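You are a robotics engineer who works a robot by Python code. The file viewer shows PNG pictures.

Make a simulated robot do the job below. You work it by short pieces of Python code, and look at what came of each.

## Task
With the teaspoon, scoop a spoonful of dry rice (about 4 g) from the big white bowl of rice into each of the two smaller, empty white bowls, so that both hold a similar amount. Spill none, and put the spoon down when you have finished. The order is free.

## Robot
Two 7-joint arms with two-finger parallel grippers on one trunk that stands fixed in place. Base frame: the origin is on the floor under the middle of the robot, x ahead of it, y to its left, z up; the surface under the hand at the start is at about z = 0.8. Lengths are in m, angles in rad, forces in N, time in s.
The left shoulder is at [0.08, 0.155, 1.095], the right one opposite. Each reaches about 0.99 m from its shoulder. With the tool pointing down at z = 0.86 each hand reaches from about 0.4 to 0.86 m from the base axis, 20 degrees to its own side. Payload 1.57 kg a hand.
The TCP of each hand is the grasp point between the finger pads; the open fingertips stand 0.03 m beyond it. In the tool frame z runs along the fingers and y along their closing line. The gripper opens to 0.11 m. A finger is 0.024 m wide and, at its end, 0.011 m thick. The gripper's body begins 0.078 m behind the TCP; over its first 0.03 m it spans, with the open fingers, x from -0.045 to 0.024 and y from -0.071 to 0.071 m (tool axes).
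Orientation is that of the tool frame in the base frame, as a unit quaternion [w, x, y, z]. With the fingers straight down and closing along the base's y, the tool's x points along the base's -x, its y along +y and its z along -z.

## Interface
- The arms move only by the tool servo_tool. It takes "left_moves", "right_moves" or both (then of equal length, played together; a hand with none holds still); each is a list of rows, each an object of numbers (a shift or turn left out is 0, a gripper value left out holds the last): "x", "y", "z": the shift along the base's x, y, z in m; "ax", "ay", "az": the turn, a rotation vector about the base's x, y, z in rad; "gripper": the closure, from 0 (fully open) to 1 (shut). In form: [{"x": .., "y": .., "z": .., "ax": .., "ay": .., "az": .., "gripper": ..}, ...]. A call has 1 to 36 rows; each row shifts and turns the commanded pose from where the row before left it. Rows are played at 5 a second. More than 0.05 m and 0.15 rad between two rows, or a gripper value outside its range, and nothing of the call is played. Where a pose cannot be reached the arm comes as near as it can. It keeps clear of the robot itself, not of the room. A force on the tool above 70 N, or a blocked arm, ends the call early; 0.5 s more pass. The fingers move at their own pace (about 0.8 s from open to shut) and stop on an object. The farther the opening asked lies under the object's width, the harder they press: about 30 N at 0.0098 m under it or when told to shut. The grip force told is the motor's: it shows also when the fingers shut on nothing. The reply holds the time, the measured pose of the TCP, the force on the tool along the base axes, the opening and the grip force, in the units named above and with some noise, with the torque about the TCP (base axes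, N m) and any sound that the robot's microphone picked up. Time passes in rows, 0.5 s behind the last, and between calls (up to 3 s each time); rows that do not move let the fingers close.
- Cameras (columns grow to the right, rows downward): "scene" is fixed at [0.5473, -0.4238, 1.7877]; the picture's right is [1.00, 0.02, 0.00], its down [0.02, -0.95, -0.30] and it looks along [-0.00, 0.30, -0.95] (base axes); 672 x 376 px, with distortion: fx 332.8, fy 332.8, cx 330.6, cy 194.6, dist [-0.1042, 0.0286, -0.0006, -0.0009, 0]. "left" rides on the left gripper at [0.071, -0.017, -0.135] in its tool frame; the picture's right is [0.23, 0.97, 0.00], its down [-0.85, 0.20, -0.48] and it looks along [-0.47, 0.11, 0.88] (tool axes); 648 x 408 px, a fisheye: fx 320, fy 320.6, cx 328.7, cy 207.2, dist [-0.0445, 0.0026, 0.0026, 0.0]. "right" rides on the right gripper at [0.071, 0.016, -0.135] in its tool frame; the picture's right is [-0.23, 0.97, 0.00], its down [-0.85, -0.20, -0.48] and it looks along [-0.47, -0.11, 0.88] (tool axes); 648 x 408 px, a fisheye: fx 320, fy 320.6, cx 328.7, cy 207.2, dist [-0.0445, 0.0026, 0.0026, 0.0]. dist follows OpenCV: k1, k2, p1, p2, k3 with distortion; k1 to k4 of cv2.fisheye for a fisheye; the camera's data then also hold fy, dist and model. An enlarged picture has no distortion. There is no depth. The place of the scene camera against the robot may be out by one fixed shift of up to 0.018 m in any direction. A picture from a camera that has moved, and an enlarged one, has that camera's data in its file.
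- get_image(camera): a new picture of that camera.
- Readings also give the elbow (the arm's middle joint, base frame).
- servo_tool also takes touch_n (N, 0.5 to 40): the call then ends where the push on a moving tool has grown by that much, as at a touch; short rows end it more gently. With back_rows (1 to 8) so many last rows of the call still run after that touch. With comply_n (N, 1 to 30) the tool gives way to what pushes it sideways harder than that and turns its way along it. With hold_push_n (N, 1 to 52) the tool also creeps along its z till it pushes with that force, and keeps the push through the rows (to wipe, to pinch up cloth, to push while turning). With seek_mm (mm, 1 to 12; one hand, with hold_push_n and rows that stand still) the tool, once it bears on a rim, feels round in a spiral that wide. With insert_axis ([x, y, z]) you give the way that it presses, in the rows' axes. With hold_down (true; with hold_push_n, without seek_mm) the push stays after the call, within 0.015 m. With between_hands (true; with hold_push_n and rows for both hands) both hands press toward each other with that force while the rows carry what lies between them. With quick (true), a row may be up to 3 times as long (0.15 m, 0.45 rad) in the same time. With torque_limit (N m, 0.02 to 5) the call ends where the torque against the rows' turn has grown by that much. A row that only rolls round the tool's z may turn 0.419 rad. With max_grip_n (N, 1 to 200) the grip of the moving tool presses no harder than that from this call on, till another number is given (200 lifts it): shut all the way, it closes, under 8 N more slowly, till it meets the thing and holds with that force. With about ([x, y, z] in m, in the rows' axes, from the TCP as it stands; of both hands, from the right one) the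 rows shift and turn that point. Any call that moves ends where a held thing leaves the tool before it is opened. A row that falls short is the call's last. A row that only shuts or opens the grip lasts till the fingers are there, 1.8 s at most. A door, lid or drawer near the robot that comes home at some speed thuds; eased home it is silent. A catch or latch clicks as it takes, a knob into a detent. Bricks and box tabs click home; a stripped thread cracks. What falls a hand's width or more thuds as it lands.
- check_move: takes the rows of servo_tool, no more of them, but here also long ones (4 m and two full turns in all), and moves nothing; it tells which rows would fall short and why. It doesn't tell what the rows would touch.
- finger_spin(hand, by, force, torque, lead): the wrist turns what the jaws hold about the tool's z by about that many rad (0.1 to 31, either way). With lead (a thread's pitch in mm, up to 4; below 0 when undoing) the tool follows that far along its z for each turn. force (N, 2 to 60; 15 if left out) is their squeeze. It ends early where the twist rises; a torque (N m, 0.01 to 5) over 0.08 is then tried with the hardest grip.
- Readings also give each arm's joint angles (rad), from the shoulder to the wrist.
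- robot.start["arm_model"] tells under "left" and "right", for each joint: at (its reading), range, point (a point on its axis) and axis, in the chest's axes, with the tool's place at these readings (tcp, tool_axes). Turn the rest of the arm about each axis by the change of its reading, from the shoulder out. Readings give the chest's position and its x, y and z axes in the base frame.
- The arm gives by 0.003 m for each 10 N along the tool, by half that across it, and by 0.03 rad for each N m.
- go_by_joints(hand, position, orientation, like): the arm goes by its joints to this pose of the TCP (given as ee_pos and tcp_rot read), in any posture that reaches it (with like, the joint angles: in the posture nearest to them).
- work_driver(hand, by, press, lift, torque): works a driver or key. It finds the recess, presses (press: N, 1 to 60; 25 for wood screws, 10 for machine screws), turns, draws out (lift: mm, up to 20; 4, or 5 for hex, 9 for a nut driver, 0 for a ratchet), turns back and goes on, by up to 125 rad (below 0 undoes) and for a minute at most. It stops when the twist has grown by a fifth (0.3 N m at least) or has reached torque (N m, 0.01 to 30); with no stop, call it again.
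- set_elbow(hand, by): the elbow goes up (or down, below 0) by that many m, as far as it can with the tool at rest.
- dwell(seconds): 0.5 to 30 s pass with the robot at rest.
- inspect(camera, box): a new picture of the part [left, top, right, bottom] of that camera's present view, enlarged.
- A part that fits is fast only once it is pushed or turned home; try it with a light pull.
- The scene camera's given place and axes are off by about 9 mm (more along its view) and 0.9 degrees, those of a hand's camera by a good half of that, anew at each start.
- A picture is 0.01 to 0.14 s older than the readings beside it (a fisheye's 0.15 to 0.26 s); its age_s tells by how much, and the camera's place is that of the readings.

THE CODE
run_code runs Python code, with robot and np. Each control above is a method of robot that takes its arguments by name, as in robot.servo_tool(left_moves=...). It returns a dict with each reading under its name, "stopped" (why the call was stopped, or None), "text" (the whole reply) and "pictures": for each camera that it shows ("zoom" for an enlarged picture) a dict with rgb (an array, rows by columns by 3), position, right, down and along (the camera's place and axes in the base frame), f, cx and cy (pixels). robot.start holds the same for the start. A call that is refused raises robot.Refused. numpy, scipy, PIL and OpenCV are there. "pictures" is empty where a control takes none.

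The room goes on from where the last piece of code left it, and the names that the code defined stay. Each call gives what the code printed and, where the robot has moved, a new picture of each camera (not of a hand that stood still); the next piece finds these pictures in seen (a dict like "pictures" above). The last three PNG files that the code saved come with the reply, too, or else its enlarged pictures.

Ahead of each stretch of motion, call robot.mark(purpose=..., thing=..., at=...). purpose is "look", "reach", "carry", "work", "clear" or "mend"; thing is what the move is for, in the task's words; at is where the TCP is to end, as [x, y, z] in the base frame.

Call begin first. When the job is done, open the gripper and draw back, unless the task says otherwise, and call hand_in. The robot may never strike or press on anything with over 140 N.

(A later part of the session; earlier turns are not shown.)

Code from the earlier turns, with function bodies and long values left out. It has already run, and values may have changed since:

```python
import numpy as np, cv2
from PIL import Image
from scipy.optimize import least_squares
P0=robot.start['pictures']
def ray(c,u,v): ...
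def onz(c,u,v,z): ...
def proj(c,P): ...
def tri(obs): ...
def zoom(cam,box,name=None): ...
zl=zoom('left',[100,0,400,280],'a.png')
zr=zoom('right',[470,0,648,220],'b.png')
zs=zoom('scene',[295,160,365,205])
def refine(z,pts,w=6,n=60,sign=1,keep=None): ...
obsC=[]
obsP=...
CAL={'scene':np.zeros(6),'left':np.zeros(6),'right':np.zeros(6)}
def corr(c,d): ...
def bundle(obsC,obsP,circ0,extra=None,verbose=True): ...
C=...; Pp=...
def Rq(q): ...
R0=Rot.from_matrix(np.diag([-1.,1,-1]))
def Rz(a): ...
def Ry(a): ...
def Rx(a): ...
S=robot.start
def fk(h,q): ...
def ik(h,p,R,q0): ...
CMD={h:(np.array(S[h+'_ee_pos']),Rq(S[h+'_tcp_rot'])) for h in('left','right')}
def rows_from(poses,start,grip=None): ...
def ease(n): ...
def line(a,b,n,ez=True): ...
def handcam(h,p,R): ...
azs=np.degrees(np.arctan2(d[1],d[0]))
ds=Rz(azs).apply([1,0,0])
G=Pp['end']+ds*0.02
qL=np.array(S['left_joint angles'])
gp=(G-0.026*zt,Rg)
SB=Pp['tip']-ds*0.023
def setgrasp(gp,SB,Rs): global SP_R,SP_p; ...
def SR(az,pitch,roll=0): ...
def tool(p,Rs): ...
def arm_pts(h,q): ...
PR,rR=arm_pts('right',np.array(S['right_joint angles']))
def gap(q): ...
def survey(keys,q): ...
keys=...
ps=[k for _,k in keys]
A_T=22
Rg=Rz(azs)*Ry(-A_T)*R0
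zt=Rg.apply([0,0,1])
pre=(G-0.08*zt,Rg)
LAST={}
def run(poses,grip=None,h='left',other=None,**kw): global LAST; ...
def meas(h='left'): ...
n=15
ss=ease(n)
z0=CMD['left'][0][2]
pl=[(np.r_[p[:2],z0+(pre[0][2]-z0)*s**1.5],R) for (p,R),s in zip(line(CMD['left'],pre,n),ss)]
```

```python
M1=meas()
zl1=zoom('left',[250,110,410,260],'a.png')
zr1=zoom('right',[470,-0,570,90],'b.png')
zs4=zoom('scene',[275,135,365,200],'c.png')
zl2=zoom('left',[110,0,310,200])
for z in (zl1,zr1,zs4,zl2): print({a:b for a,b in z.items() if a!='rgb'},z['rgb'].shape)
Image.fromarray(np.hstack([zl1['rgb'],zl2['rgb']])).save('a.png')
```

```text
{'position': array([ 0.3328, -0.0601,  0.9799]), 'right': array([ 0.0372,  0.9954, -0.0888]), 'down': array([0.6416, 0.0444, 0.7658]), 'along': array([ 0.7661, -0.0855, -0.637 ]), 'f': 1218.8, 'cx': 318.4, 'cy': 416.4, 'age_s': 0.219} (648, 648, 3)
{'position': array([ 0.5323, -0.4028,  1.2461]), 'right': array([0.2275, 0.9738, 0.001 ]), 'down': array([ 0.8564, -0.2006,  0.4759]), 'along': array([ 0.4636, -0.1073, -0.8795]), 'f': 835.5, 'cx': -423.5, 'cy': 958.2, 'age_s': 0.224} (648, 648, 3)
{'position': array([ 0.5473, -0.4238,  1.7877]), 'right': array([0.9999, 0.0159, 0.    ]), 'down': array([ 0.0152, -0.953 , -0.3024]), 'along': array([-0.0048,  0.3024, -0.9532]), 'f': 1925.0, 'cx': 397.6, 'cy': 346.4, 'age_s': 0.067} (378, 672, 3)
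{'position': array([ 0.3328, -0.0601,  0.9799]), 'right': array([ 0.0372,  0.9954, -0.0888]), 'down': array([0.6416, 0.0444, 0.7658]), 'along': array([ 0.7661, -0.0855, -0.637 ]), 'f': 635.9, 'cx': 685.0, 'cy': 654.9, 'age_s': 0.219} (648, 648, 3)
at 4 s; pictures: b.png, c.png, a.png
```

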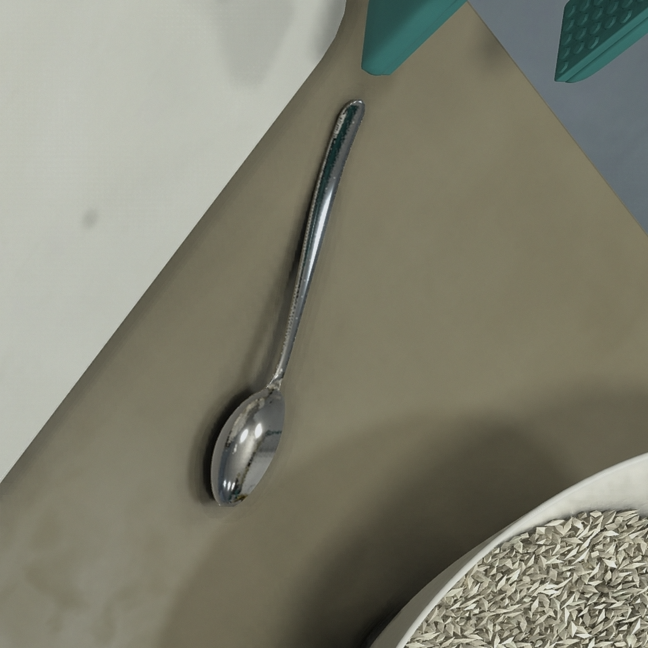

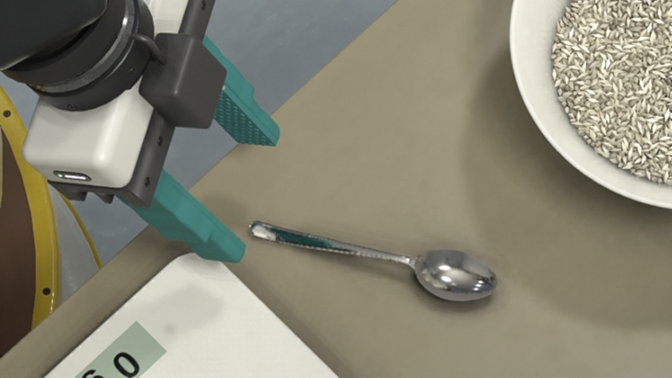

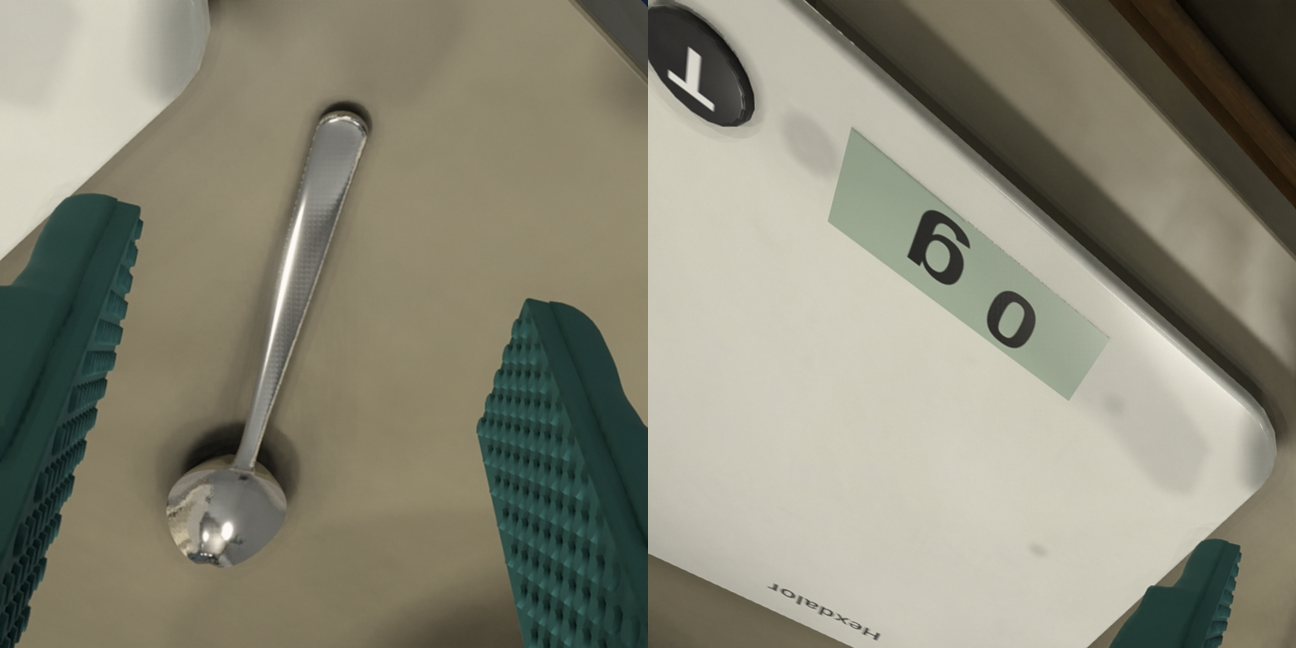

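```python
obsP['tip']+=[('left',zl1,213,567),('right',zr1,226,505),('scene',zs4,497,285)]
obsP['neck']+=[('left',zl1,243,467),('right',zr1,275,385),('scene',zs4,412,263)]
obsP['end']+=[('left',zl1,345,112),('right',zr1,358,100),('scene',zs4,249,227)]
obsP['spot']+=[('left',zl2,390,550),('right',zr1,89.5,218)]
obsP['d1']+=[('left',zl2,461,337)]; obsP['d2']+=[('left',zl2,421,400)]
obsP['d3']=[('left',zl2,204,127),('right',zr,212,212)]; obsP['d4']=[('left',zl2,180,221),('right',zr,194,243)]
known=[('left',zl1,526,299,[.012,.0274,.03]),('left',zl1,477,430,[-.012,.0274,.03]),('left',zl1,141,207,[.012,-.0274,.03]),('right',zr1,555,80,[-.012,.0274,.03]),('scene',zs4,275,146,[-.012,.0274,.03])]
def extra(cal,C,P):
    r=[(P['spot'][2]-P[k][2])/0.001 for k in('d1','d2','d3','d4')]
    for c,z,u,v,t in known:
        o,d=ray(corr(z,cal[c]),u,v); e=M1[0]+M1[1].apply(t)-o; r+=list((e-d*(e@d))/0.001)
    return r
for c,z,u,v,t in known: print(c,(u,v),proj(corr(z,CAL[c]),M1[0]+M1[1].apply(t)))
cal,C,Pp=bundle(obsC,obsP,C,extra); CAL.update(cal)
for c,z,u,v,t in known: print(c,(u,v),proj(corr(z,CAL[c]),M1[0]+M1[1].apply(t)))
for k in('tip','neck','end'): print(k,tri([(corr(z,CAL[c]),u,v) for c,z,u,v in obsP[k]]))
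```

```text
left (526, 299) [[523.919 272.749]]
left (477, 430) [[473.8342 415.05  ]]
left (141, 207) [[146.3265 183.8481]]
right (555, 80) [[549.4352  77.7231]]
scene (275, 146) [[275.2135 150.9233]]
cost 30.59561162940279 557
scene [ 0.0029  0.0027 -0.0072 -0.0296 -0.0024  0.0096]
left [-0.0018 -0.0029  0.0041 -0.0035  0.0012 -0.0191]
right [ 0.0009 -0.0001 -0.002  -0.0001 -0.002  -0.0109]
R [ 0.6938 -0.0036  0.8854  0.0943]
A [0.7913 0.1652 0.8688 0.0743]
B [ 0.5598 -0.5004  0.8687  0.0746]
Rs [ 0.6937 -0.0035  0.8576  0.0696]
Ab [0.7916 0.1653 0.8109 0.0349]
Bb [ 0.5599 -0.5004  0.8106  0.0346]
tip [ 0.5963 -0.1126  0.8084]
neck [ 0.5513 -0.1017  0.8129]
end [ 0.4616 -0.0786  0.8024]
spot [ 0.4779 -0.185   0.8178]
d1 [ 0.4047 -0.1374  0.8178]
d2 [ 0.4216 -0.1533  0.8182]
d3 [ 0.3629 -0.1806  0.8174]
d4 [ 0.3795 -0.1967  0.8179]
left (526, 299) [[526.2605 294.8125]]
left (477, 430) [[475.0938 435.3923]]
left (141, 207) [[150.0212 203.9852]]
right (555, 80) [[555.8815  78.0892]]
scene (275, 146) [[276.2516 147.4015]]
tip (array([ 0.5963, -0.1127,  0.8085]), [0.0009, 0.0014, 0.0017, 0.0017, 0.0004, 0.0005])
neck (array([ 0.5513, -0.1017,  0.8129]), [0.0006, 0.0013, 0.0011, 0.0008, 0.0008, 0.001])
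end (array([ 0.4616, -0.0786,  0.8024]), [0.0002, 0.0002, 0.0004, 0.0007, 0.0002])
at 4 s; pictures: none, as the robot has not moved
```

```python
d=Pp['tip']-Pp['end']; azs=np.degrees(np.arctan2(d[1],d[0])); ds=Rz(azs).apply([1,0,0]); ns=Rz(azs).apply([0,1,0]); print(azs)
def onplane(c,u,v,p,n):
    o,d=ray(c,u,v); return o+d*((p-o)@n)/(d@n)
cr=corr(zr1,CAL['right']); cl=corr(zl1,CAL['left']); cs=corr(zs4,CAL['scene'])
def loc(q): return np.array([(q-Pp['end'])@ds,(q-Pp['end'])@ns,q[2]])
for u,v in[(358,100),(346,125),(336,152),(328,180),(312,245),(297,310),(283,365),(275,385),(226,505)]: print('h',loc(onplane(cr,u,v,Pp['end'],ns)))
for u,v,z in[(318,125,.803),(368,135,.803),(298,190,.806),(345,200,.806),(277,275,.809),(317,285,.809),(262,365,.812),(287,370,.812)]: print('w',loc(onz(cl,u,v,z)))
print('bowl sides',tri([(cl,166,505),(cr,217,438),(cs,447,299)]),tri([(cl,287,510),(cr,278,450),(cs,460,252)]))
for u,v in[(166,505),(287,510)]: print(loc(onz(cl,u,v,.809)))
print('scale edge',[loc(onz(cl,u,v,.818)) for u,v in[(208,20),(205,55),(182,95),(120,150),(60,205)]])
```

```text
-14.178136008940651
h [0.0007 0.     0.8034]
h [0.0072 0.     0.8014]
h [0.0151 0.     0.801 ]
h [0.0237 0.     0.8019]
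h [0.0449 0.     0.8058]
h [0.067  0.     0.8105]
h [0.0863 0.     0.8138]
h [0.0932 0.     0.8132]
h [0.1386 0.     0.8086]
w [ 0.0032 -0.0041  0.803 ]
w [0.0027 0.0047 0.803 ]
w [ 0.0158 -0.0046  0.806 ]
w [0.0155 0.004  0.806 ]
w [ 0.0347 -0.0044  0.809 ]
w [0.0348 0.0035 0.809 ]
w [ 0.0574 -0.0026  0.812 ]
w [0.0571 0.0026 0.812 ]
bowl sides (array([ 0.5685, -0.1217,  0.8114]), [0.0006, 0.0013, 0.0011]) (array([ 0.5772, -0.0929,  0.8059]), [0.0011, 0.002, 0.0009])
[ 0.1182 -0.0152  0.809 ]
[0.1096 0.013  0.809 ]
scale edge [array([-0.0217, -0.0249,  0.818 ]), array([-0.0157, -0.0245,  0.818 ]), array([-0.0074, -0.0269,  0.818 ]), array([ 0.0064, -0.0354,  0.818 ]), array([ 0.0215, -0.0444,  0.818 ])]
at 4 s; pictures: none, as the robot has not moved
```

```python
A_T=18
Rg=Rz(azs)*Ry(-A_T)*R0; zt=Rg.apply([0,0,1]); xt=Rg.apply([1,0,0])
def gpose(zc,s0=0.027):
    c=Pp['end']+ds*s0; c[2]=zc
    return (c-0.012*xt-0.03*zt,Rg)
g1=gpose(0.806); print(g1[0])
n=7
robot.mark(purpose='reach',thing='teaspoon',at=gpose(0.8005)[0].tolist())
r=run(line(CMD['left'],g1,n),grip=[.68,.745,.745,.745,.745,.745,.745])
M2=meas()
zl3=zoom('left',[260,110,400,250],'a.png')
zr3=zoom('right',[490,0,560,70],'b.png')
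```

```text
[ 0.4899 -0.0857  0.8382]
time_s: 5.7
left_ee_pos: [0.4882, -0.0863, 0.8396]
left_tcp_rot: [0.156, 0.123, 0.98, -0.02]
left_wrist_force: [0.4, 0.3, -0.5]
left_ft_torque: [0.01, -0.01, -0.01]
left_width: 0.028
left_grasp_force: 0.0
left_joint angles: [-0.883, 0.742, -0.363, 2.224, -0.593, -0.002, 0.955]
left_elbow: [0.2759, -0.0173, 1.3892]
right_ee_pos: [0.6016, -0.4191, 1.1098]
right_tcp_rot: [-0.001, 0.001, 1.0, 0.001]
right_wrist_force: [-0.2, -0.3, -0.5]
right_ft_torque: [-0.04, 0.01, 0.02]
right_width: 0.1099
right_grasp_force: 0.1
right_joint angles: [0.386, 0.475, -0.017, 1.3, -0.143, 1.306, -0.367]
right_elbow: [0.2766, -0.288, 1.4104]
left joints allow a turn about the tool's z of: [6.109, -5.411]
chest position: [0.0837, -0.0017, 1.0945]
chest axes: [[1.0, 0.0, -0.0032], [0.0, 1.0, 0.0013], [0.0032, -0.0013, 1.0]]
err [-0.0017 -0.0006  0.0014] [-0.0692 -0.0807 -0.1369]
at 6 s; pictures: scene, left, a.png, b.png
```

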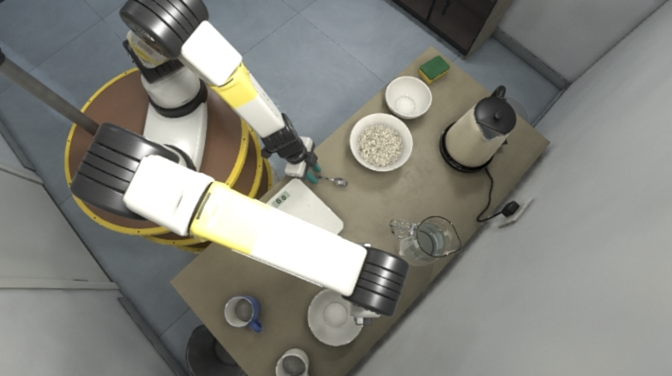

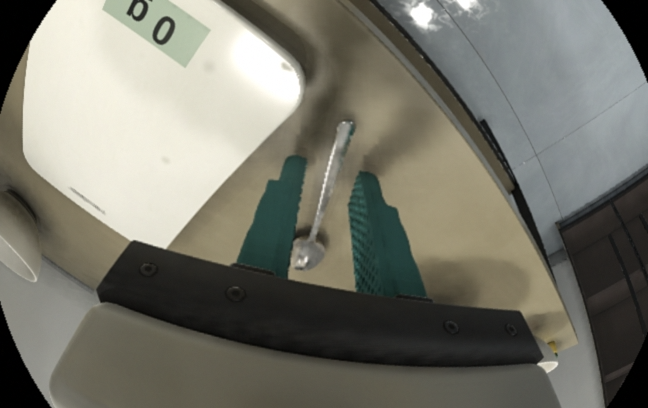

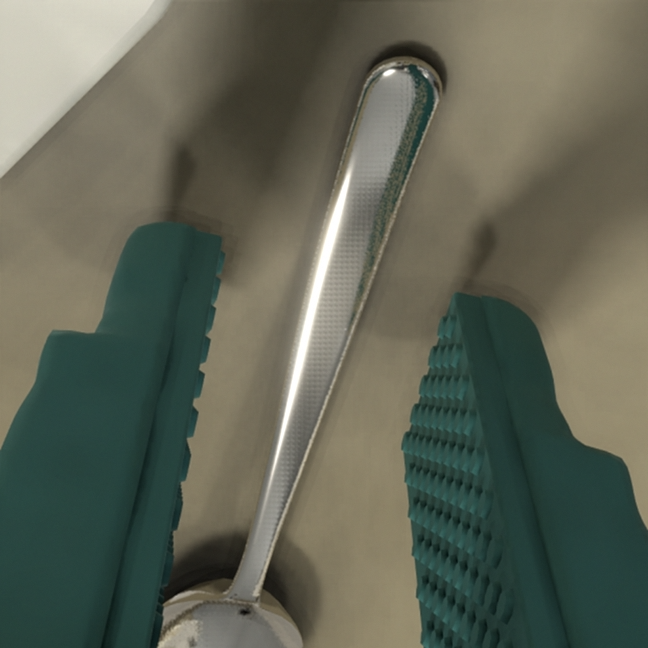

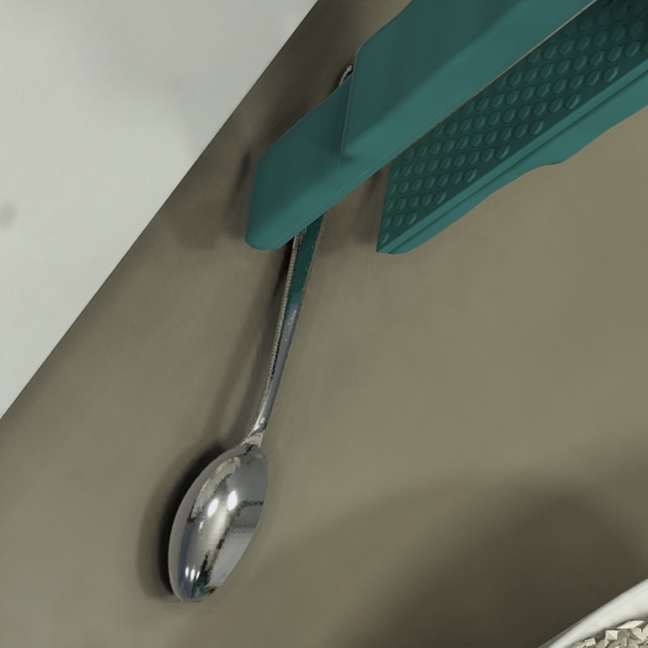

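```python
p,R=CMD['left']
steps=np.cumsum([.002,.0015]+[.001]*8)
r=run([(p+[0,0,-s],R) for s in steps],touch_n=2.0)
m=meas(); print('corner',m[0]+m[1].apply([.012,0,.03]))
```

```text
time_s: 7.8
left_ee_pos: [0.4883, -0.0862, 0.8318]
left_tcp_rot: [0.157, 0.123, 0.98, -0.021]
left_wrist_force: [0.5, -0.2, 0.0]
left_ft_torque: [0.0, -0.01, -0.03]
left_width: 0.028
left_grasp_force: 0.1
left_joint angles: [-0.89, 0.764, -0.372, 2.222, -0.586, -0.021, 0.955]
left_elbow: [0.2781, -0.0233, 1.3853]
right_ee_pos: [0.6016, -0.4191, 1.1098]
right_tcp_rot: [-0.001, 0.001, 1.0, 0.001]
right_wrist_force: [-0.1, -0.2, -0.5]
right_ft_torque: [0.0, -0.01, 0.04]
right_width: 0.1099
right_grasp_force: 0.0
right_joint angles: [0.386, 0.475, -0.017, 1.3, -0.143, 1.306, -0.367]
right_elbow: [0.2766, -0.288, 1.4104]
left joints allow a turn about the tool's z of: [4.887, -5.411]
chest position: [0.0837, -0.0017, 1.0945]
chest axes: [[1.0, 0.0, -0.0032], [0.0, 1.0, 0.0014], [0.0032, -0.0014, 1.0]]
stopped in row 8 (left hand): the force on the tool changed by as much as was asked; the commanded pose now lies on the row's line, as far along as the tool got
err [-0.0016 -0.0005  0.0051] [-0.1954 -0.179  -0.1525]
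corner [ 0.4863 -0.0858  0.7996]
at 8 s; pictures: scene, left
```

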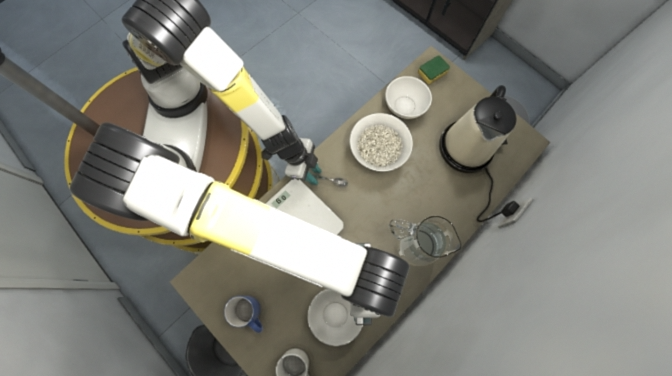

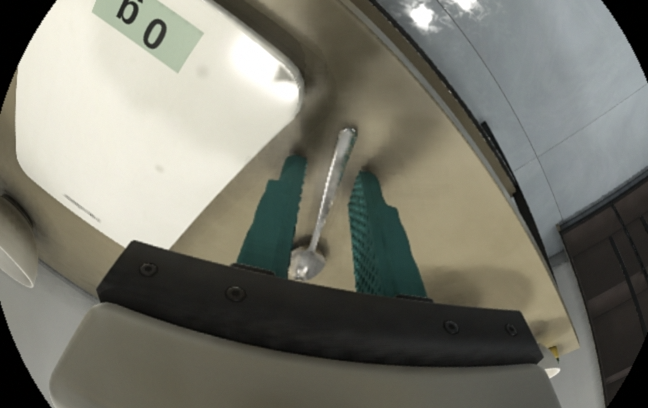

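```python
CMD['left']=(np.array([g1[0][0],g1[0][1],0.8311]),Rg)
r=run([CMD['left']]*2,grip=1.0)
M3=meas()
zl4=zoom('left',[260,110,400,290],'a.png')
zr4=zoom('right',[490,0,560,70],'b.png')
zs5=zoom('scene',[295,160,365,205],'c.png')
```

```text
time_s: 8.7
left_ee_pos: [0.4882, -0.0861, 0.8315]
left_tcp_rot: [0.157, 0.123, 0.98, -0.02]
left_wrist_force: [0.0, 1.2, 1.5]
left_mean force: [0.08, 0.6, 0.81]
left_ft_torque: [-0.01, -0.02, 0.02]
left_width: 0.0071
left_grasp_force: 30.1
left_joint angles: [-0.888, 0.764, -0.372, 2.22, -0.586, -0.019, 0.955]
left_elbow: [0.2781, -0.0233, 1.3853]
right_ee_pos: [0.6016, -0.4191, 1.1098]
right_tcp_rot: [-0.001, 0.001, 1.0, 0.001]
right_wrist_force: [-0.2, -0.7, -0.9]
right_mean force: [0.04, 0.25, 0.01]
right_ft_torque: [-0.01, 0.03, 0.0]
right_width: 0.1099
right_grasp_force: 0.0
right_joint angles: [0.386, 0.475, -0.017, 1.3, -0.143, 1.306, -0.367]
right_elbow: [0.2766, -0.288, 1.4104]
left joints allow a turn about the tool's z of: [4.887, -5.411]
chest position: [0.0836, -0.0017, 1.0945]
chest axes: [[1.0, 0.0, -0.0031], [0.0, 1.0, 0.0013], [0.0031, -0.0013, 1.0]]
err [-0.0017 -0.0004  0.0004] [-0.0831 -0.193  -0.1347]
at 9 s; pictures: scene, left, a.png, b.png, c.png
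```

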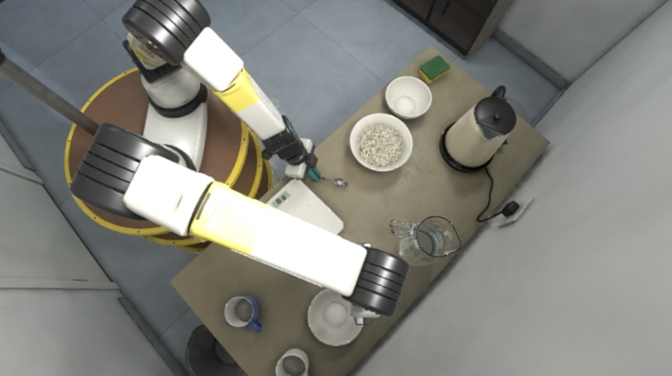

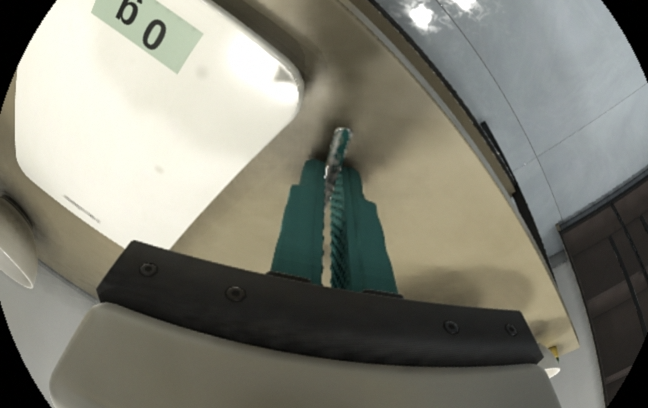

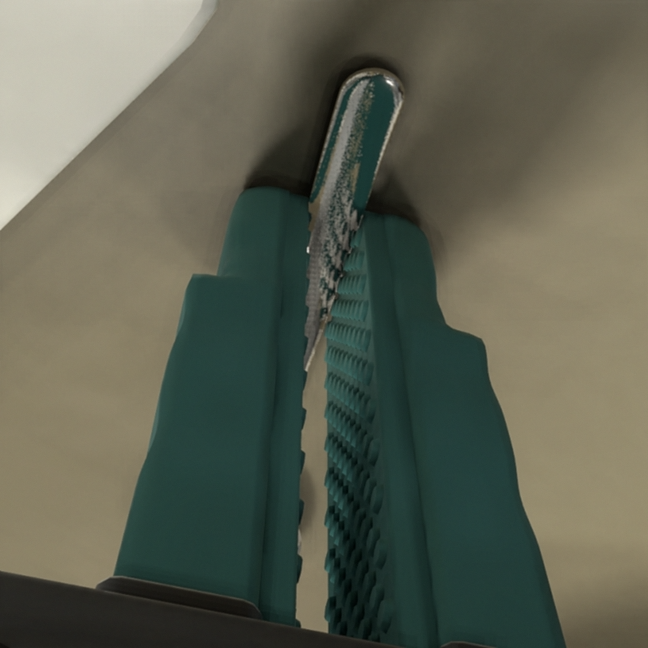

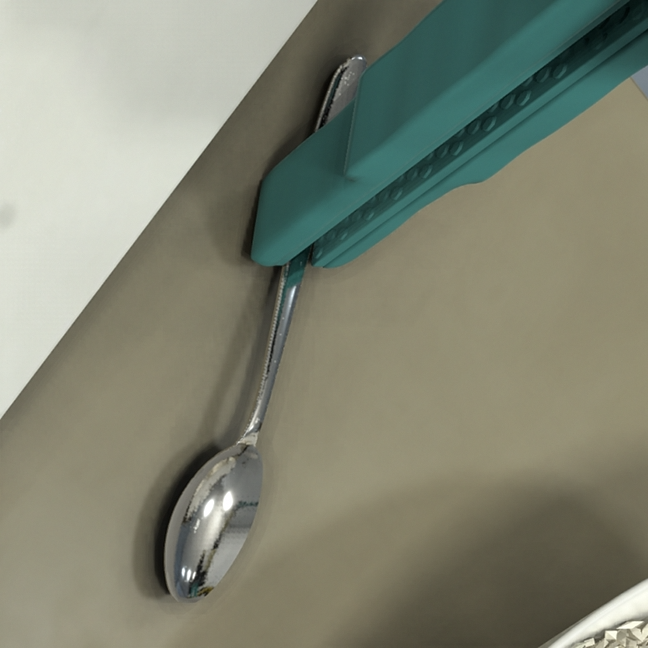

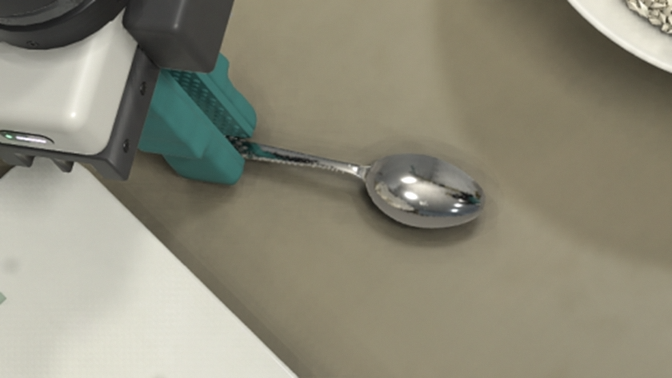

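```python
def crop(z,box,k):
    x0,y0,x1,y1=box; im=cv2.resize(z['rgb'][y0:y1,x0:x1],None,fx=k,fy=k,interpolation=cv2.INTER_CUBIC); return im
outl=[('scene',zs,[(367,176),(375,160),(392,151),(415,150),(440,157),(462,168),(478,182),(486,198),(482,211),(465,221),(440,225),(410,221),(385,208),(371,191)]),
('right',zr3,[(222,453),(197,475),(178,508),(168,548),(170,583),(182,600),(200,599),(228,577),(252,538),(266,495),(267,463),(260,448)]),
('left',zl1,[(215,456),(185,472),(167,497),(168,525),(185,555),(213,568),(245,560),(275,535),(287,505),(278,478),(258,462)]),
('left',zl,[(178,124),(168,138),(165,158),(171,180),(186,191),(200,181),(207,160),(204,140),(195,126)])]
def egg(x,t):
    u=x[6]*np.cos(t); v=x[7]*np.sin(t)*(1-x[8]*np.cos(t))
    return x[:3]+SR(x[3],x[4],x[5]).apply(np.c_[u,v,0*t])
tt=np.linspace(0,2*np.pi,720)
def res(x):
    r=[]
    for i,(c,z,pts) in enumerate(outl):
        q=proj(corr(z,CAL[c]),egg(x,tt))+x[9+2*i:11+2*i]; sc=np.linalg.norm(z['position']-x[:3])/z['f']*1000
        for p in pts: r.append(np.linalg.norm(q-p,axis=1).min()*sc/0.3)
        r+=list(x[9+2*i:11+2*i]*sc/1.0)
    return r
s=least_squares(res,np.r_[.574,-.107,.809,azs,0,0,.023,.0145,.1,np.zeros(8)],x_scale=np.r_[[.001]*3,1,1,1,.001,.001,.05,np.ones(8)],diff_step=None)
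print(s.x,s.cost); EG=s.x
ims=[]
for i,((c,z,pts),box) in enumerate(zip(outl,[(345,115,505,275),(135,442,295,602),(147,430,307,590),(147,117,227,197)])):
    k=480//(box[2]-box[0]); im=crop(z,box,k); q=proj(corr(z,CAL[c]),egg(EG,tt[::15]))+EG[9+2*i:11+2*i]
    for p in q: cv2.circle(im,tuple(np.round((p-box[:2]+.5)*k-.5).astype(int).tolist()),1,(255,0,0),-1)
    ims.append(im)
Image.fromarray(np.vstack([np.hstack(ims[:2]),np.hstack(ims[2:])])).save('a.png')
```

```text
[  0.5738  -0.1085   0.8109 -17.1832  -2.2826  -2.3428   0.0229   0.0142
   0.062    1.8591   1.2775   0.1871   1.044    2.4869  -3.9401   0.3455
   0.3691] 55.01129857008472
at 9 s; pictures: a.png
```

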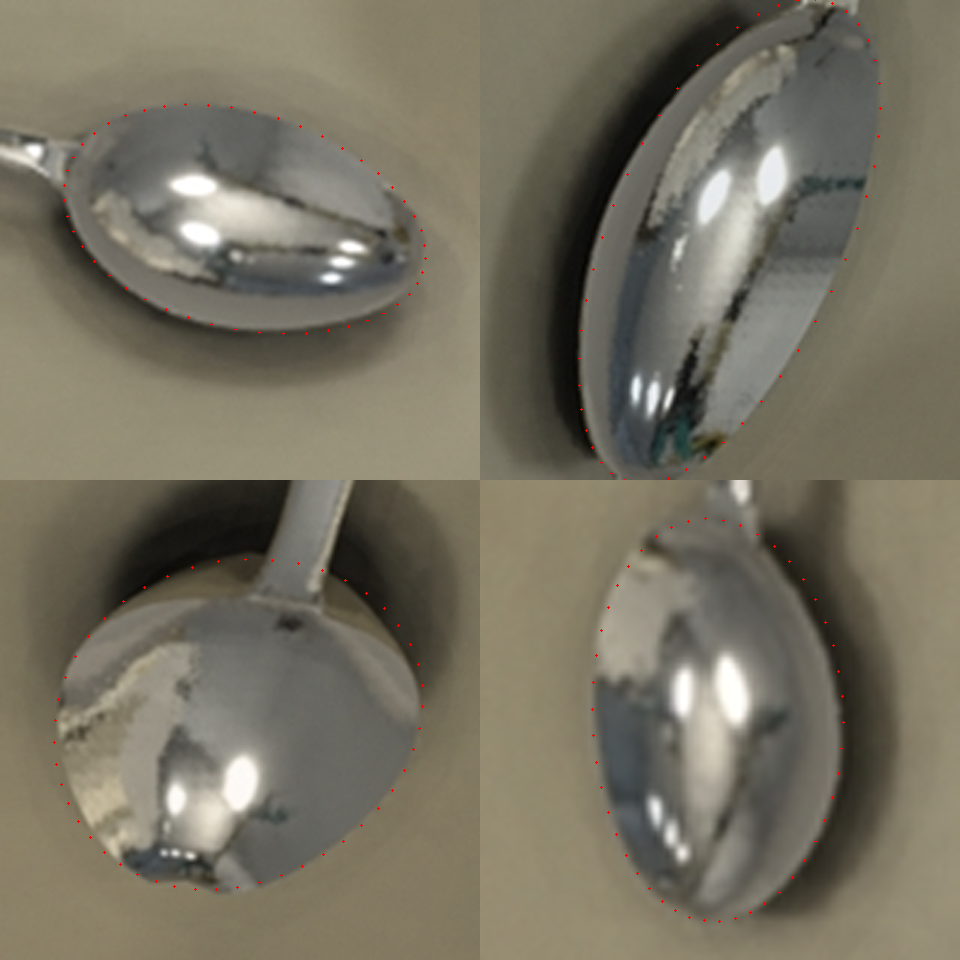

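```python
outl[2]=('left',zl1,[(214,469),(194,473),(177,485),(168,500),(169,525),(176,543),(188,559),(226,567),(247,559),(268,543),(281,525),(286,510),(277,492),(257,475)])
outl[3]=('left',zl,[(174,126),(168,138),(166.5,158),(171,178),(186,190.5),(200,181),(207,160),(204,143),(197,130)])
def pdist(q,p):
    a=q[:-1];b=q[1:];t=np.clip(((p-a)*(b-a)).sum(1)/((b-a)**2).sum(1),0,1); c=a+(b-a)*t[:,None]; D=np.linalg.norm(c-p,axis=1); i=D.argmin()
    e=b[i]-a[i]; w=p-c[i]; return D[i]*np.sign(e[0]*w[1]-e[1]*w[0])
def res(x):
    r=[]
    for i,(c,z,pts) in enumerate(outl):
        q=proj(corr(z,CAL[c]),egg(x,tt))+x[9+2*i:11+2*i]; sc=np.linalg.norm(z['position']-x[:3])/z['f']*1000
        for p in pts: r.append(pdist(q,np.array(p,float))*sc/0.3)
        r+=list(x[9+2*i:11+2*i]*sc/1.0)
    r.append((x[3]-azs)/0.7)
    return r
s=least_squares(res,np.r_[.574,-.107,.809,azs,1,1,.023,.0145,.1,np.zeros(8)],x_scale=np.r_[[.001]*3,1,1,1,.001,.001,.05,np.ones(8)])
print(s.x,s.cost,np.sqrt(np.diag(np.linalg.inv(s.jac.T@s.jac)))[:9]); EG=s.x
ims=[]
for i,((c,z,pts),box) in enumerate(zip(outl,[(345,115,505,275),(135,442,295,602),(147,430,307,590),(147,117,227,197)])):
    k=480//(box[2]-box[0]); im=crop(z,box,k); q=proj(corr(z,CAL[c]),egg(EG,tt[::15]))+EG[9+2*i:11+2*i]
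    for p in q: cv2.circle(im,tuple(np.round((p-box[:2]+.5)*k-.5).astype(int).tolist()),1,(255,0,0),-1)
    ims.append(im)
Image.fromarray(np.vstack([np.hstack(ims[:2]),np.hstack(ims[2:])])).save('a.png')
print(tri([(corr(zs5,CAL['scene']),485,200),(corr(zr4,CAL['right']),179,599)]),tri([(corr(zs,CAL['scene']),486,198),(corr(zr3,CAL['right']),182,600)]))
```

```text
[  0.5745  -0.1085   0.8112 -15.2743   0.7619  -1.8696   0.0225   0.014
   0.0978   0.5334   1.6764  -0.5877  -0.4055   1.3546  -1.0864   0.6956
  -0.2412] 54.859834297757814 [0.0004 0.0004 0.0006 0.309  0.2855 0.3708 0.0001 0.0001 0.0123]
(array([ 0.5965, -0.1094,  0.7987]), [0.0004, 0.0004]) (array([ 0.5969, -0.1088,  0.7994]), [0.0003, 0.0003])
at 9 s; pictures: a.png
```

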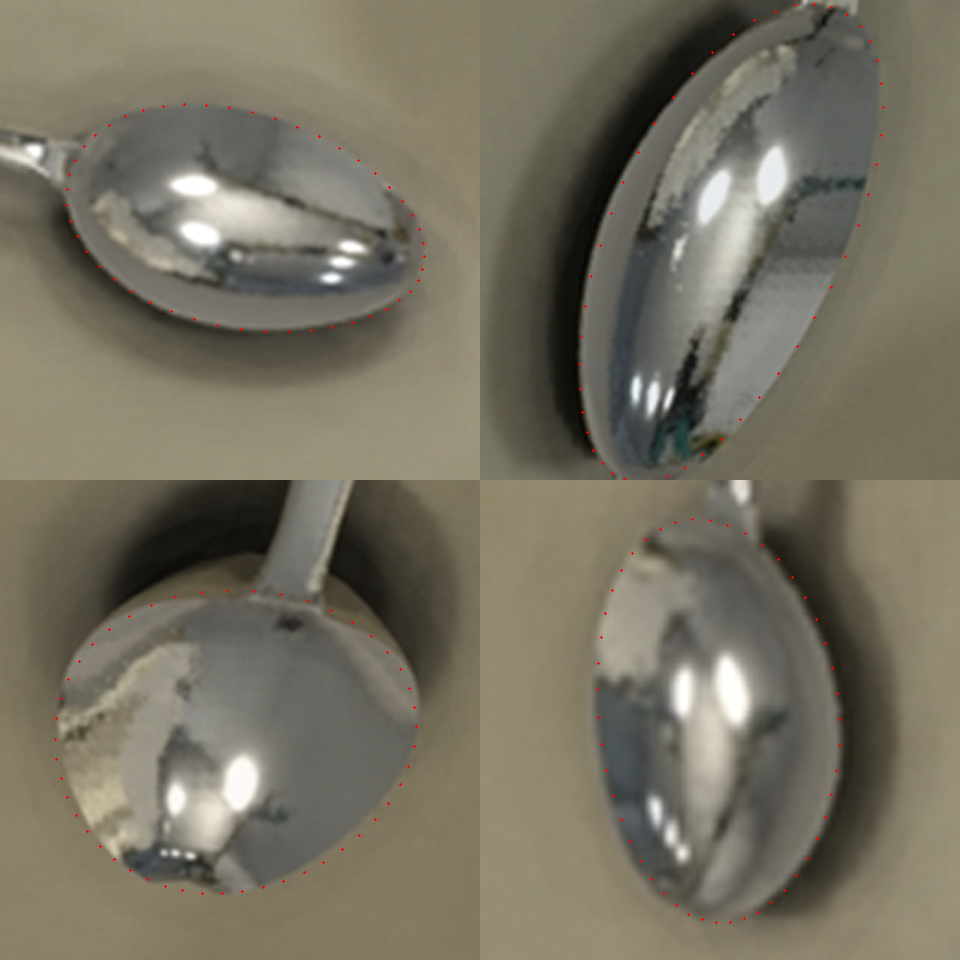

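```python
from scipy.interpolate import PchipInterpolator
SB=np.array([.5742,-.109,.811]); setgrasp(M3,SB,SR(azs,1.5)); print(SP_p)
def spoon_of(T):
    Rs=T[1]*SP_R.inv(); return T[0]-Rs.apply(SP_p),Rs
sp_pts=np.array([[.0225*np.cos(t),.014*np.sin(t),0] for t in np.linspace(0,6.28,16)]+[[0,0,-.011],[.012,0,-.008],[-.012,0,-.008],[-.028,0,.003],[-.05,0,0],[-.07,0,-.004],[-.1,0,-.008],[-.108,0,-.008],[-.116,0,-.007]])
fg=np.array([[x,y*w,z] for x in(-.012,.012) for y in(-1,1) for z,w in[(.03,.015),(.012,.016),(.01,.022),(-.02,.023),(-.05,.025),(-.078,.027)]])
bd=np.array([[x,y,z] for x in(-.045,-.01,.024) for y in np.linspace(-.071,.071,7) for z in(-.078,-.108)]+[[x,y,-.15] for x in(-.05,.05) for y in np.linspace(-.08,.08,5)]+[[.071+a,-.017+b,-.135+c] for a in(-.025,.025) for b in(-.03,.03) for c in(-.025,.025)]+[[.065*np.cos(t),.065*np.sin(t),z] for t in np.linspace(0,6.28,10) for z in(-.2,-.25,-.3)])
RC=C['R'][:2].copy(); AC=C['A'][:2].copy(); BC=C['B'][:2].copy(); ZR=C['Rs'][2]
prof={'R':(RC,np.array([[0,.81],[.03,.815],[.05,.835],[.0696,.8576],[.091,.8854],[.0945,.8854],[.08,.85],[.045,.8]])),
'A':(AC,np.array([[0,.811],[.035,.811],[.055,.832],[.071,.869],[.0745,.869],[.065,.835],[.04,.8]])),
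'B':(BC,np.array([[0,.811],[.035,.811],[.055,.832],[.071,.869],[.0745,.869],[.065,.835],[.04,.8]]))}
def clr(P):
    best=(P[:,2].min()-.8,'table')
    for k,(c,pf) in prof.items():
        q=np.c_[np.hypot(*(P[:,:2]-c).T),P[:,2]]
        for a,b in zip(pf[:-1],pf[1:]):
            t=np.clip((q-a)@(b-a)/((b-a)@(b-a)),0,1); D=np.linalg.norm(a+t[:,None]*(b-a)-q,axis=1).min()
            if D<best[0]: best=(D,k)
    for k,c,r_,h in[('kettle',(.98,.008),.11,1.05),('jug',(.82,-.30),.11,.97),('mug1',(.3,-.49),.07,.9),('mug2',(.446,-.62),.07,.9),('sponge',(.89,.31),.06,.84)]:
        D=np.hypot(np.maximum(np.hypot(*(P[:,:2]-c).T)-r_,0),np.maximum(P[:,2]-h,0)).min()
        if D<best[0]: best=(D,k)
    return round(float(best[0]),4),best[1]
def path(keys,ns):
    # keys: x,y,z,az,pitch,roll of the spoon's bowl; ns: rows between the keys
    K=np.array(keys,float); t=np.r_[0,np.cumsum(ns)]
    f=PchipInterpolator(np.r_[-1,t,t[-1]+1],np.vstack([K[:1],K,K[-1:]]))
    return f(np.arange(1,t[-1]+1))
def poses(V): return [tool(v[:3],SR(*v[3:])) for v in V]
def report(V,q=None,every=1,start=None):
    q=np.array(LAST['left_joint angles']) if q is None else q; prev=start or CMD['left']
    for i,(v,T) in enumerate(zip(V,poses(V))):
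        q,e=ik('left',*T,q); Rs=SR(*v[3:])
        st=(np.linalg.norm(T[0]-prev[0]),(T[1]*prev[1].inv()).magnitude()); prev=T
        if i%every==0 or st[0]>.05 or st[1]>.15: print(i,v[:3].round(3),v[3:].round(),'sp',clr(v[:3]+Rs.apply(sp_pts)),'fg',clr(T[0]+T[1].apply(fg)),'bd',clr(T[0]+T[1].apply(bd)),'step %.3f %.3f'%st,'q4,6',q[[3,5]].round(2),'e%.3f'%e,'gap',gap(q)[0])
    return q
def cur_key():
    p,Rs=spoon_of(CMD['left']); return np.r_[p,Rs.as_euler('ZYX',degrees=True)]
def rk(az,x,z,pitch,y=0): return np.r_[RC+Rz(az).apply([x,y,0])[:2],ZR+z,az,pitch,0]
k0=cur_key(); print(k0)
AZ1=10
V1=path([k0,k0+[0,0,.03,0,0,0],[.595,-.075,.895,-8,10,0],rk(AZ1,-.055,.052,30),rk(AZ1,-.036,.028,39)],[3,4,4,4])
q=report(V1)
def scoop(az): return path([rk(az,-.036,.028,39),rk(az,-.014,-.002,38),rk(az,.004,-.012,33),rk(az,.021,-.011,26),rk(az,.033,-.005,18),rk(az,.040,.007,11),rk(az,.043,.025,3),rk(az,.040,.048,0)],[5,4,4,3,3,3,4])
V2=scoop(AZ1); q=report(V2,q,start=poses(V1)[-1])
```

```text
[-0.0895  0.0011  0.0182]
[  0.5758  -0.1084   0.8103 -14.0425   1.7074   0.0336]
0 [ 0.576 -0.108  0.816] [-14.   2.   0.] sp (0.0045, 'table') fg (0.0041, 'table') bd (0.0844, 'R') step 0.005 0.000 q4,6 [2.2  0.01] e0.000 gap 0.111
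1 [ 0.576 -0.108  0.827] [-14.   2.   0.] sp (0.0164, 'table') fg (0.016, 'table') bd (0.0905, 'R') step 0.012 0.000 q4,6 [2.21 0.04] e0.000 gap 0.117
2 [ 0.576 -0.108  0.84 ] [-14.   2.   0.] sp (0.0293, 'table') fg (0.0289, 'table') bd (0.0983, 'R') step 0.013 0.000 q4,6 [2.21 0.08] e0.000 gap 0.123
3 [ 0.578 -0.105  0.854] [-14.   2.   0.] sp (0.0432, 'table') fg (0.044, 'table') bd (0.1068, 'R') step 0.015 0.016 q4,6 [2.2  0.15] e0.000 gap 0.136
4 [ 0.582 -0.097  0.87 ] [-12.   4.   0.] sp (0.0374, 'R') fg (0.0633, 'table') bd (0.1173, 'R') step 0.021 0.041 q4,6 [2.16 0.26] e0.000 gap 0.157
5 [ 0.588 -0.086  0.885] [-10.   7.   0.] sp (0.022, 'R') fg (0.0825, 'table') bd (0.1282, 'R') step 0.022 0.058 q4,6 [2.11 0.38] e0.000 gap 0.173
6 [ 0.595 -0.075  0.895] [-8. 10.  0.] sp (0.0111, 'R') fg (0.0773, 'R') bd (0.136, 'R') step 0.018 0.064 q4,6 [2.05 0.5 ] e0.000 gap 0.175
7 [ 0.605 -0.06   0.901] [-4. 14.  0.] sp (0.0055, 'R') fg (0.0699, 'R') bd (0.1412, 'R') step 0.019 0.102 q4,6 [1.97 0.63] e0.000 gap 0.177
8 [ 0.617 -0.039  0.905] [ 2. 20.  0.] sp (0.0099, 'R') fg (0.0625, 'R') bd (0.146, 'R') step 0.024 0.145 q4,6 [1.84 0.8 ] e0.000 gap 0.178
9 [ 0.63  -0.022  0.908] [ 8. 26.  0.] sp (0.0236, 'R') fg (0.0586, 'R') bd (0.151, 'R') step 0.024 0.139 q4,6 [1.7  0.96] e0.000 gap 0.179
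10 [ 0.64  -0.013  0.91 ] [10. 30.  0.] sp (0.0318, 'R') fg (0.0579, 'R') bd (0.1533, 'R') step 0.017 0.086 q4,6 [1.59 1.08] e0.000 gap 0.179
11 [ 0.646 -0.012  0.906] [10. 33.  0.] sp (0.0349, 'R') fg (0.0547, 'R') bd (0.1499, 'R') step 0.010 0.055 q4,6 [1.51 1.16] e0.000 gap 0.18
12 [ 0.652 -0.011  0.898] [10. 36.  0.] sp (0.0351, 'R') fg (0.0479, 'R') bd (0.1419, 'R') step 0.011 0.051 q4,6 [1.43 1.23] e0.000 gap 0.179
13 [ 0.657 -0.01   0.889] [10. 38.  0.] sp (0.0339, 'R') fg (0.0413, 'R') bd (0.1338, 'R') step 0.009 0.037 q4,6 [1.37 1.28] e0.000 gap 0.179
14 [ 0.658 -0.01   0.886] [10. 39.  0.] sp (0.0329, 'R') fg (0.0383, 'R') bd (0.13, 'R') step 0.004 0.014 q4,6 [1.34 1.3 ] e0.000 gap 0.179
0 [ 0.66  -0.01   0.883] [10. 39.  0.] sp (0.0324, 'R') fg (0.0357, 'R') bd (0.1276, 'R') step 0.003 0.001 q4,6 [1.34 1.3 ] e0.000 gap 0.179
1 [ 0.664 -0.009  0.877] [10. 39.  0.] sp (0.0313, 'R') fg (0.0293, 'R') bd (0.1214, 'R') step 0.008 0.002 q4,6 [1.33 1.29] e0.000 gap 0.179
2 [ 0.669 -0.008  0.869] [10. 39.  0.] sp (0.0254, 'R') fg (0.0223, 'R') bd (0.1137, 'R') step 0.010 0.004 q4,6 [1.31 1.29] e0.000 gap 0.179
3 [ 0.675 -0.007  0.861] [10. 38.  0.] sp (0.0214, 'R') fg (0.0184, 'R') bd (0.1063, 'R') step 0.010 0.005 q4,6 [1.3  1.28] e0.000 gap 0.179
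4 [ 0.68  -0.006  0.856] [10. 38.  0.] sp (0.0215, 'R') fg (0.0149, 'R') bd (0.1011, 'R') step 0.007 0.006 q4,6 [1.28 1.27] e0.000 gap 0.179
5 [ 0.684 -0.005  0.852] [10. 37.  0.] sp (0.0209, 'R') fg (0.0104, 'R') bd (0.0978, 'R') step 0.006 0.012 q4,6 [1.28 1.26] e0.000 gap 0.179
6 [ 0.689 -0.004  0.849] [10. 36.  0.] sp (0.0158, 'R') fg (0.0061, 'R') bd (0.0948, 'R') step 0.005 0.022 q4,6 [1.29 1.23] e0.000 gap 0.179
7 [ 0.693 -0.004  0.847] [10. 35.  0.] sp (0.0118, 'R') fg (0.0055, 'R') bd (0.0925, 'R') step 0.005 0.026 q4,6 [1.31 1.19] e0.000 gap 0.179
8 [ 0.698 -0.003  0.846] [10. 33.  0.] sp (0.0104, 'R') fg (0.0063, 'R') bd (0.0916, 'R') step 0.004 0.027 q4,6 [1.33 1.16] e0.000 gap 0.178
9 [ 0.702 -0.002  0.846] [10. 31.  0.] sp (0.0103, 'R') fg (0.0076, 'R') bd (0.0915, 'R') step 0.003 0.026 q4,6 [1.34 1.12] e0.000 gap 0.178
10 [ 0.706 -0.001  0.846] [10. 30.  0.] sp (0.0094, 'R') fg (0.0088, 'R') bd (0.0915, 'R') step 0.003 0.029 q4,6 [1.36 1.09] e0.000 gap 0.178
11 [ 0.71  -0.001  0.846] [10. 28.  0.] sp (0.0093, 'R') fg (0.0098, 'R') bd (0.0914, 'R') step 0.003 0.032 q4,6 [1.39 1.05] e0.000 gap 0.178
12 [0.714 0.    0.847] [10. 26.  0.] sp (0.0074, 'R') fg (0.0106, 'R') bd (0.0912, 'R') step 0.003 0.035 q4,6 [1.42 1.  ] e0.000 gap 0.178
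13 [0.719 0.001 0.848] [10. 24.  0.] sp (0.0056, 'R') fg (0.0114, 'R') bd (0.0914, 'R') step 0.003 0.043 q4,6 [1.45 0.94] e0.000 gap 0.178
14 [0.723 0.002 0.85 ] [10. 21.  0.] sp (0.0042, 'R') fg (0.0125, 'R') bd (0.0915, 'R') step 0.002 0.049 q4,6 [1.49 0.87] e0.000 gap 0.177
15 [0.726 0.002 0.853] [10. 18.  0.] sp (0.0036, 'R') fg (0.0136, 'R') bd (0.0894, 'R') step 0.002 0.047 q4,6 [1.53 0.81] e0.000 gap 0.177
16 [0.729 0.003 0.856] [10. 16.  0.] sp (0.004, 'R') fg (0.015, 'R') bd (0.0881, 'R') step 0.001 0.041 q4,6 [1.57 0.76] e0.000 gap 0.176
17 [0.731 0.003 0.86 ] [10. 13.  0.] sp (0.0053, 'R') fg (0.0168, 'R') bd (0.0877, 'R') step 0.001 0.040 q4,6 [1.6  0.71] e0.000 gap 0.176
18 [0.733 0.003 0.865] [10. 11.  0.] sp (0.0074, 'R') fg (0.0185, 'R') bd (0.0875, 'R') step 0.001 0.041 q4,6 [1.64 0.65] e0.000 gap 0.175
19 [0.735 0.004 0.87 ] [10.  8.  0.] sp (0.0095, 'R') fg (0.02, 'R') bd (0.0868, 'R') step 0.001 0.051 q4,6 [1.68 0.59] e0.000 gap 0.174
20 [0.736 0.004 0.876] [10.  5.  0.] sp (0.0102, 'R') fg (0.0219, 'R') bd (0.0863, 'R') step 0.002 0.053 q4,6 [1.73 0.52] e0.000 gap 0.173
21 [0.736 0.004 0.883] [10.  3.  0.] sp (0.0118, 'R') fg (0.0244, 'R') bd (0.0878, 'R') step 0.003 0.036 q4,6 [1.76 0.47] e0.000 gap 0.172
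22 [0.736 0.004 0.889] [10.  2.  0.] sp (0.0143, 'R') fg (0.0273, 'R') bd (0.092, 'R') step 0.005 0.020 q4,6 [1.77 0.46] e0.000 gap 0.172
23 [0.735 0.004 0.897] [10.  1.  0.] sp (0.0169, 'R') fg (0.0303, 'R') bd (0.0973, 'R') step 0.006 0.017 q4,6 [1.79 0.45] e0.000 gap 0.171
24 [0.734 0.003 0.903] [10.  0.  0.] sp (0.0191, 'R') fg (0.0327, 'R') bd (0.1018, 'R') step 0.005 0.011 q4,6 [1.8  0.44] e0.000 gap 0.171
25 [0.733 0.003 0.906] [10.  0.  0.] sp (0.02, 'R') fg (0.0337, 'R') bd (0.1038, 'R') step 0.002 0.004 q4,6 [1.81 0.44] e0.000 gap 0.171
at 9 s; pictures: none, as the robot has not moved
```

```python
V1=path([k0,k0+[0,0,.035,0,0,0],[.592,-.078,.910,-8,10,0],rk(AZ1,-.056,.060,29),rk(AZ1,-.036,.028,39)],[3,4,4,4])
print(min(clr(v[:3]+SR(*v[3:]).apply(sp_pts)) for v in V1[2:]))
robot.mark(purpose='carry',thing='teaspoon to the big bowl of rice',at=poses(V1)[-1][0].tolist())
r=run(poses(V1))
def look_spoon(names=('a.png','b.png'),half=(28,42),draw=False):
    p,Rs=spoon_of(meas()); out=[]
    for cam,nm,h in zip(('scene','right'),names,half):
        c=corr(P0[cam] if cam=='scene' else robot.get_image(camera='right')['pictures']['right'],CAL[cam]); u,v=proj(c,p)[0]
        W,H=(672,376) if cam=='scene' else (648,408); hh=h*9/16 if cam=='scene' else h
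        z=zoom(cam,[int(max(0,u-h)),int(max(0,v-hh)),int(min(W,u+h)),int(min(H,v+hh))]); im=z['rgb'].copy()
        if draw:
            for q in proj(corr(z,CAL[cam]),p+Rs.apply(sp_pts)): cv2.circle(im,(int(q[0]),int(q[1])),2,(255,0,0),-1)
        Image.fromarray(im).save(nm); out.append(z)
    return out
zz=look_spoon(half=(50,45),draw=True)
```

```text
(0.0186, 'R')
time_s: 12.2
left_ee_pos: [0.5996, -0.0198, 0.9589]
left_tcp_rot: [-0.166, -0.085, 0.982, -0.016]
left_wrist_force: [0.2, -0.5, -0.2]
left_ft_torque: [-0.02, 0.0, 0.02]
left_width: 0.0071
left_grasp_force: 30.1
left_joint angles: [-0.243, 0.82, 0.068, 1.374, -0.044, 1.286, 0.515]
left_elbow: [0.3814, 0.1158, 1.3472]
right_ee_pos: [0.6014, -0.4191, 1.1099]
right_tcp_rot: [-0.001, 0.001, 1.0, 0.001]
right_wrist_force: [0.7, -0.6, 0.1]
right_ft_torque: [0.01, -0.02, 0.0]
right_width: 0.1099
right_grasp_force: 0.1
right_joint angles: [0.387, 0.473, -0.017, 1.302, -0.143, 1.304, -0.368]
right_elbow: [0.2759, -0.2886, 1.41]
left joints allow a turn about the tool's z of: [4.189, -3.142]
chest position: [0.0842, -0.0014, 1.0945]
chest axes: [[1.0, 0.0, -0.0037], [0.0, 1.0, 0.001], [0.0037, -0.001, 1.0]]
err [-0.0013 -0.001   0.0029] [-0.0593 -0.0987  0.0122]
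at 12 s; pictures: scene, left, a.png, b.png
```

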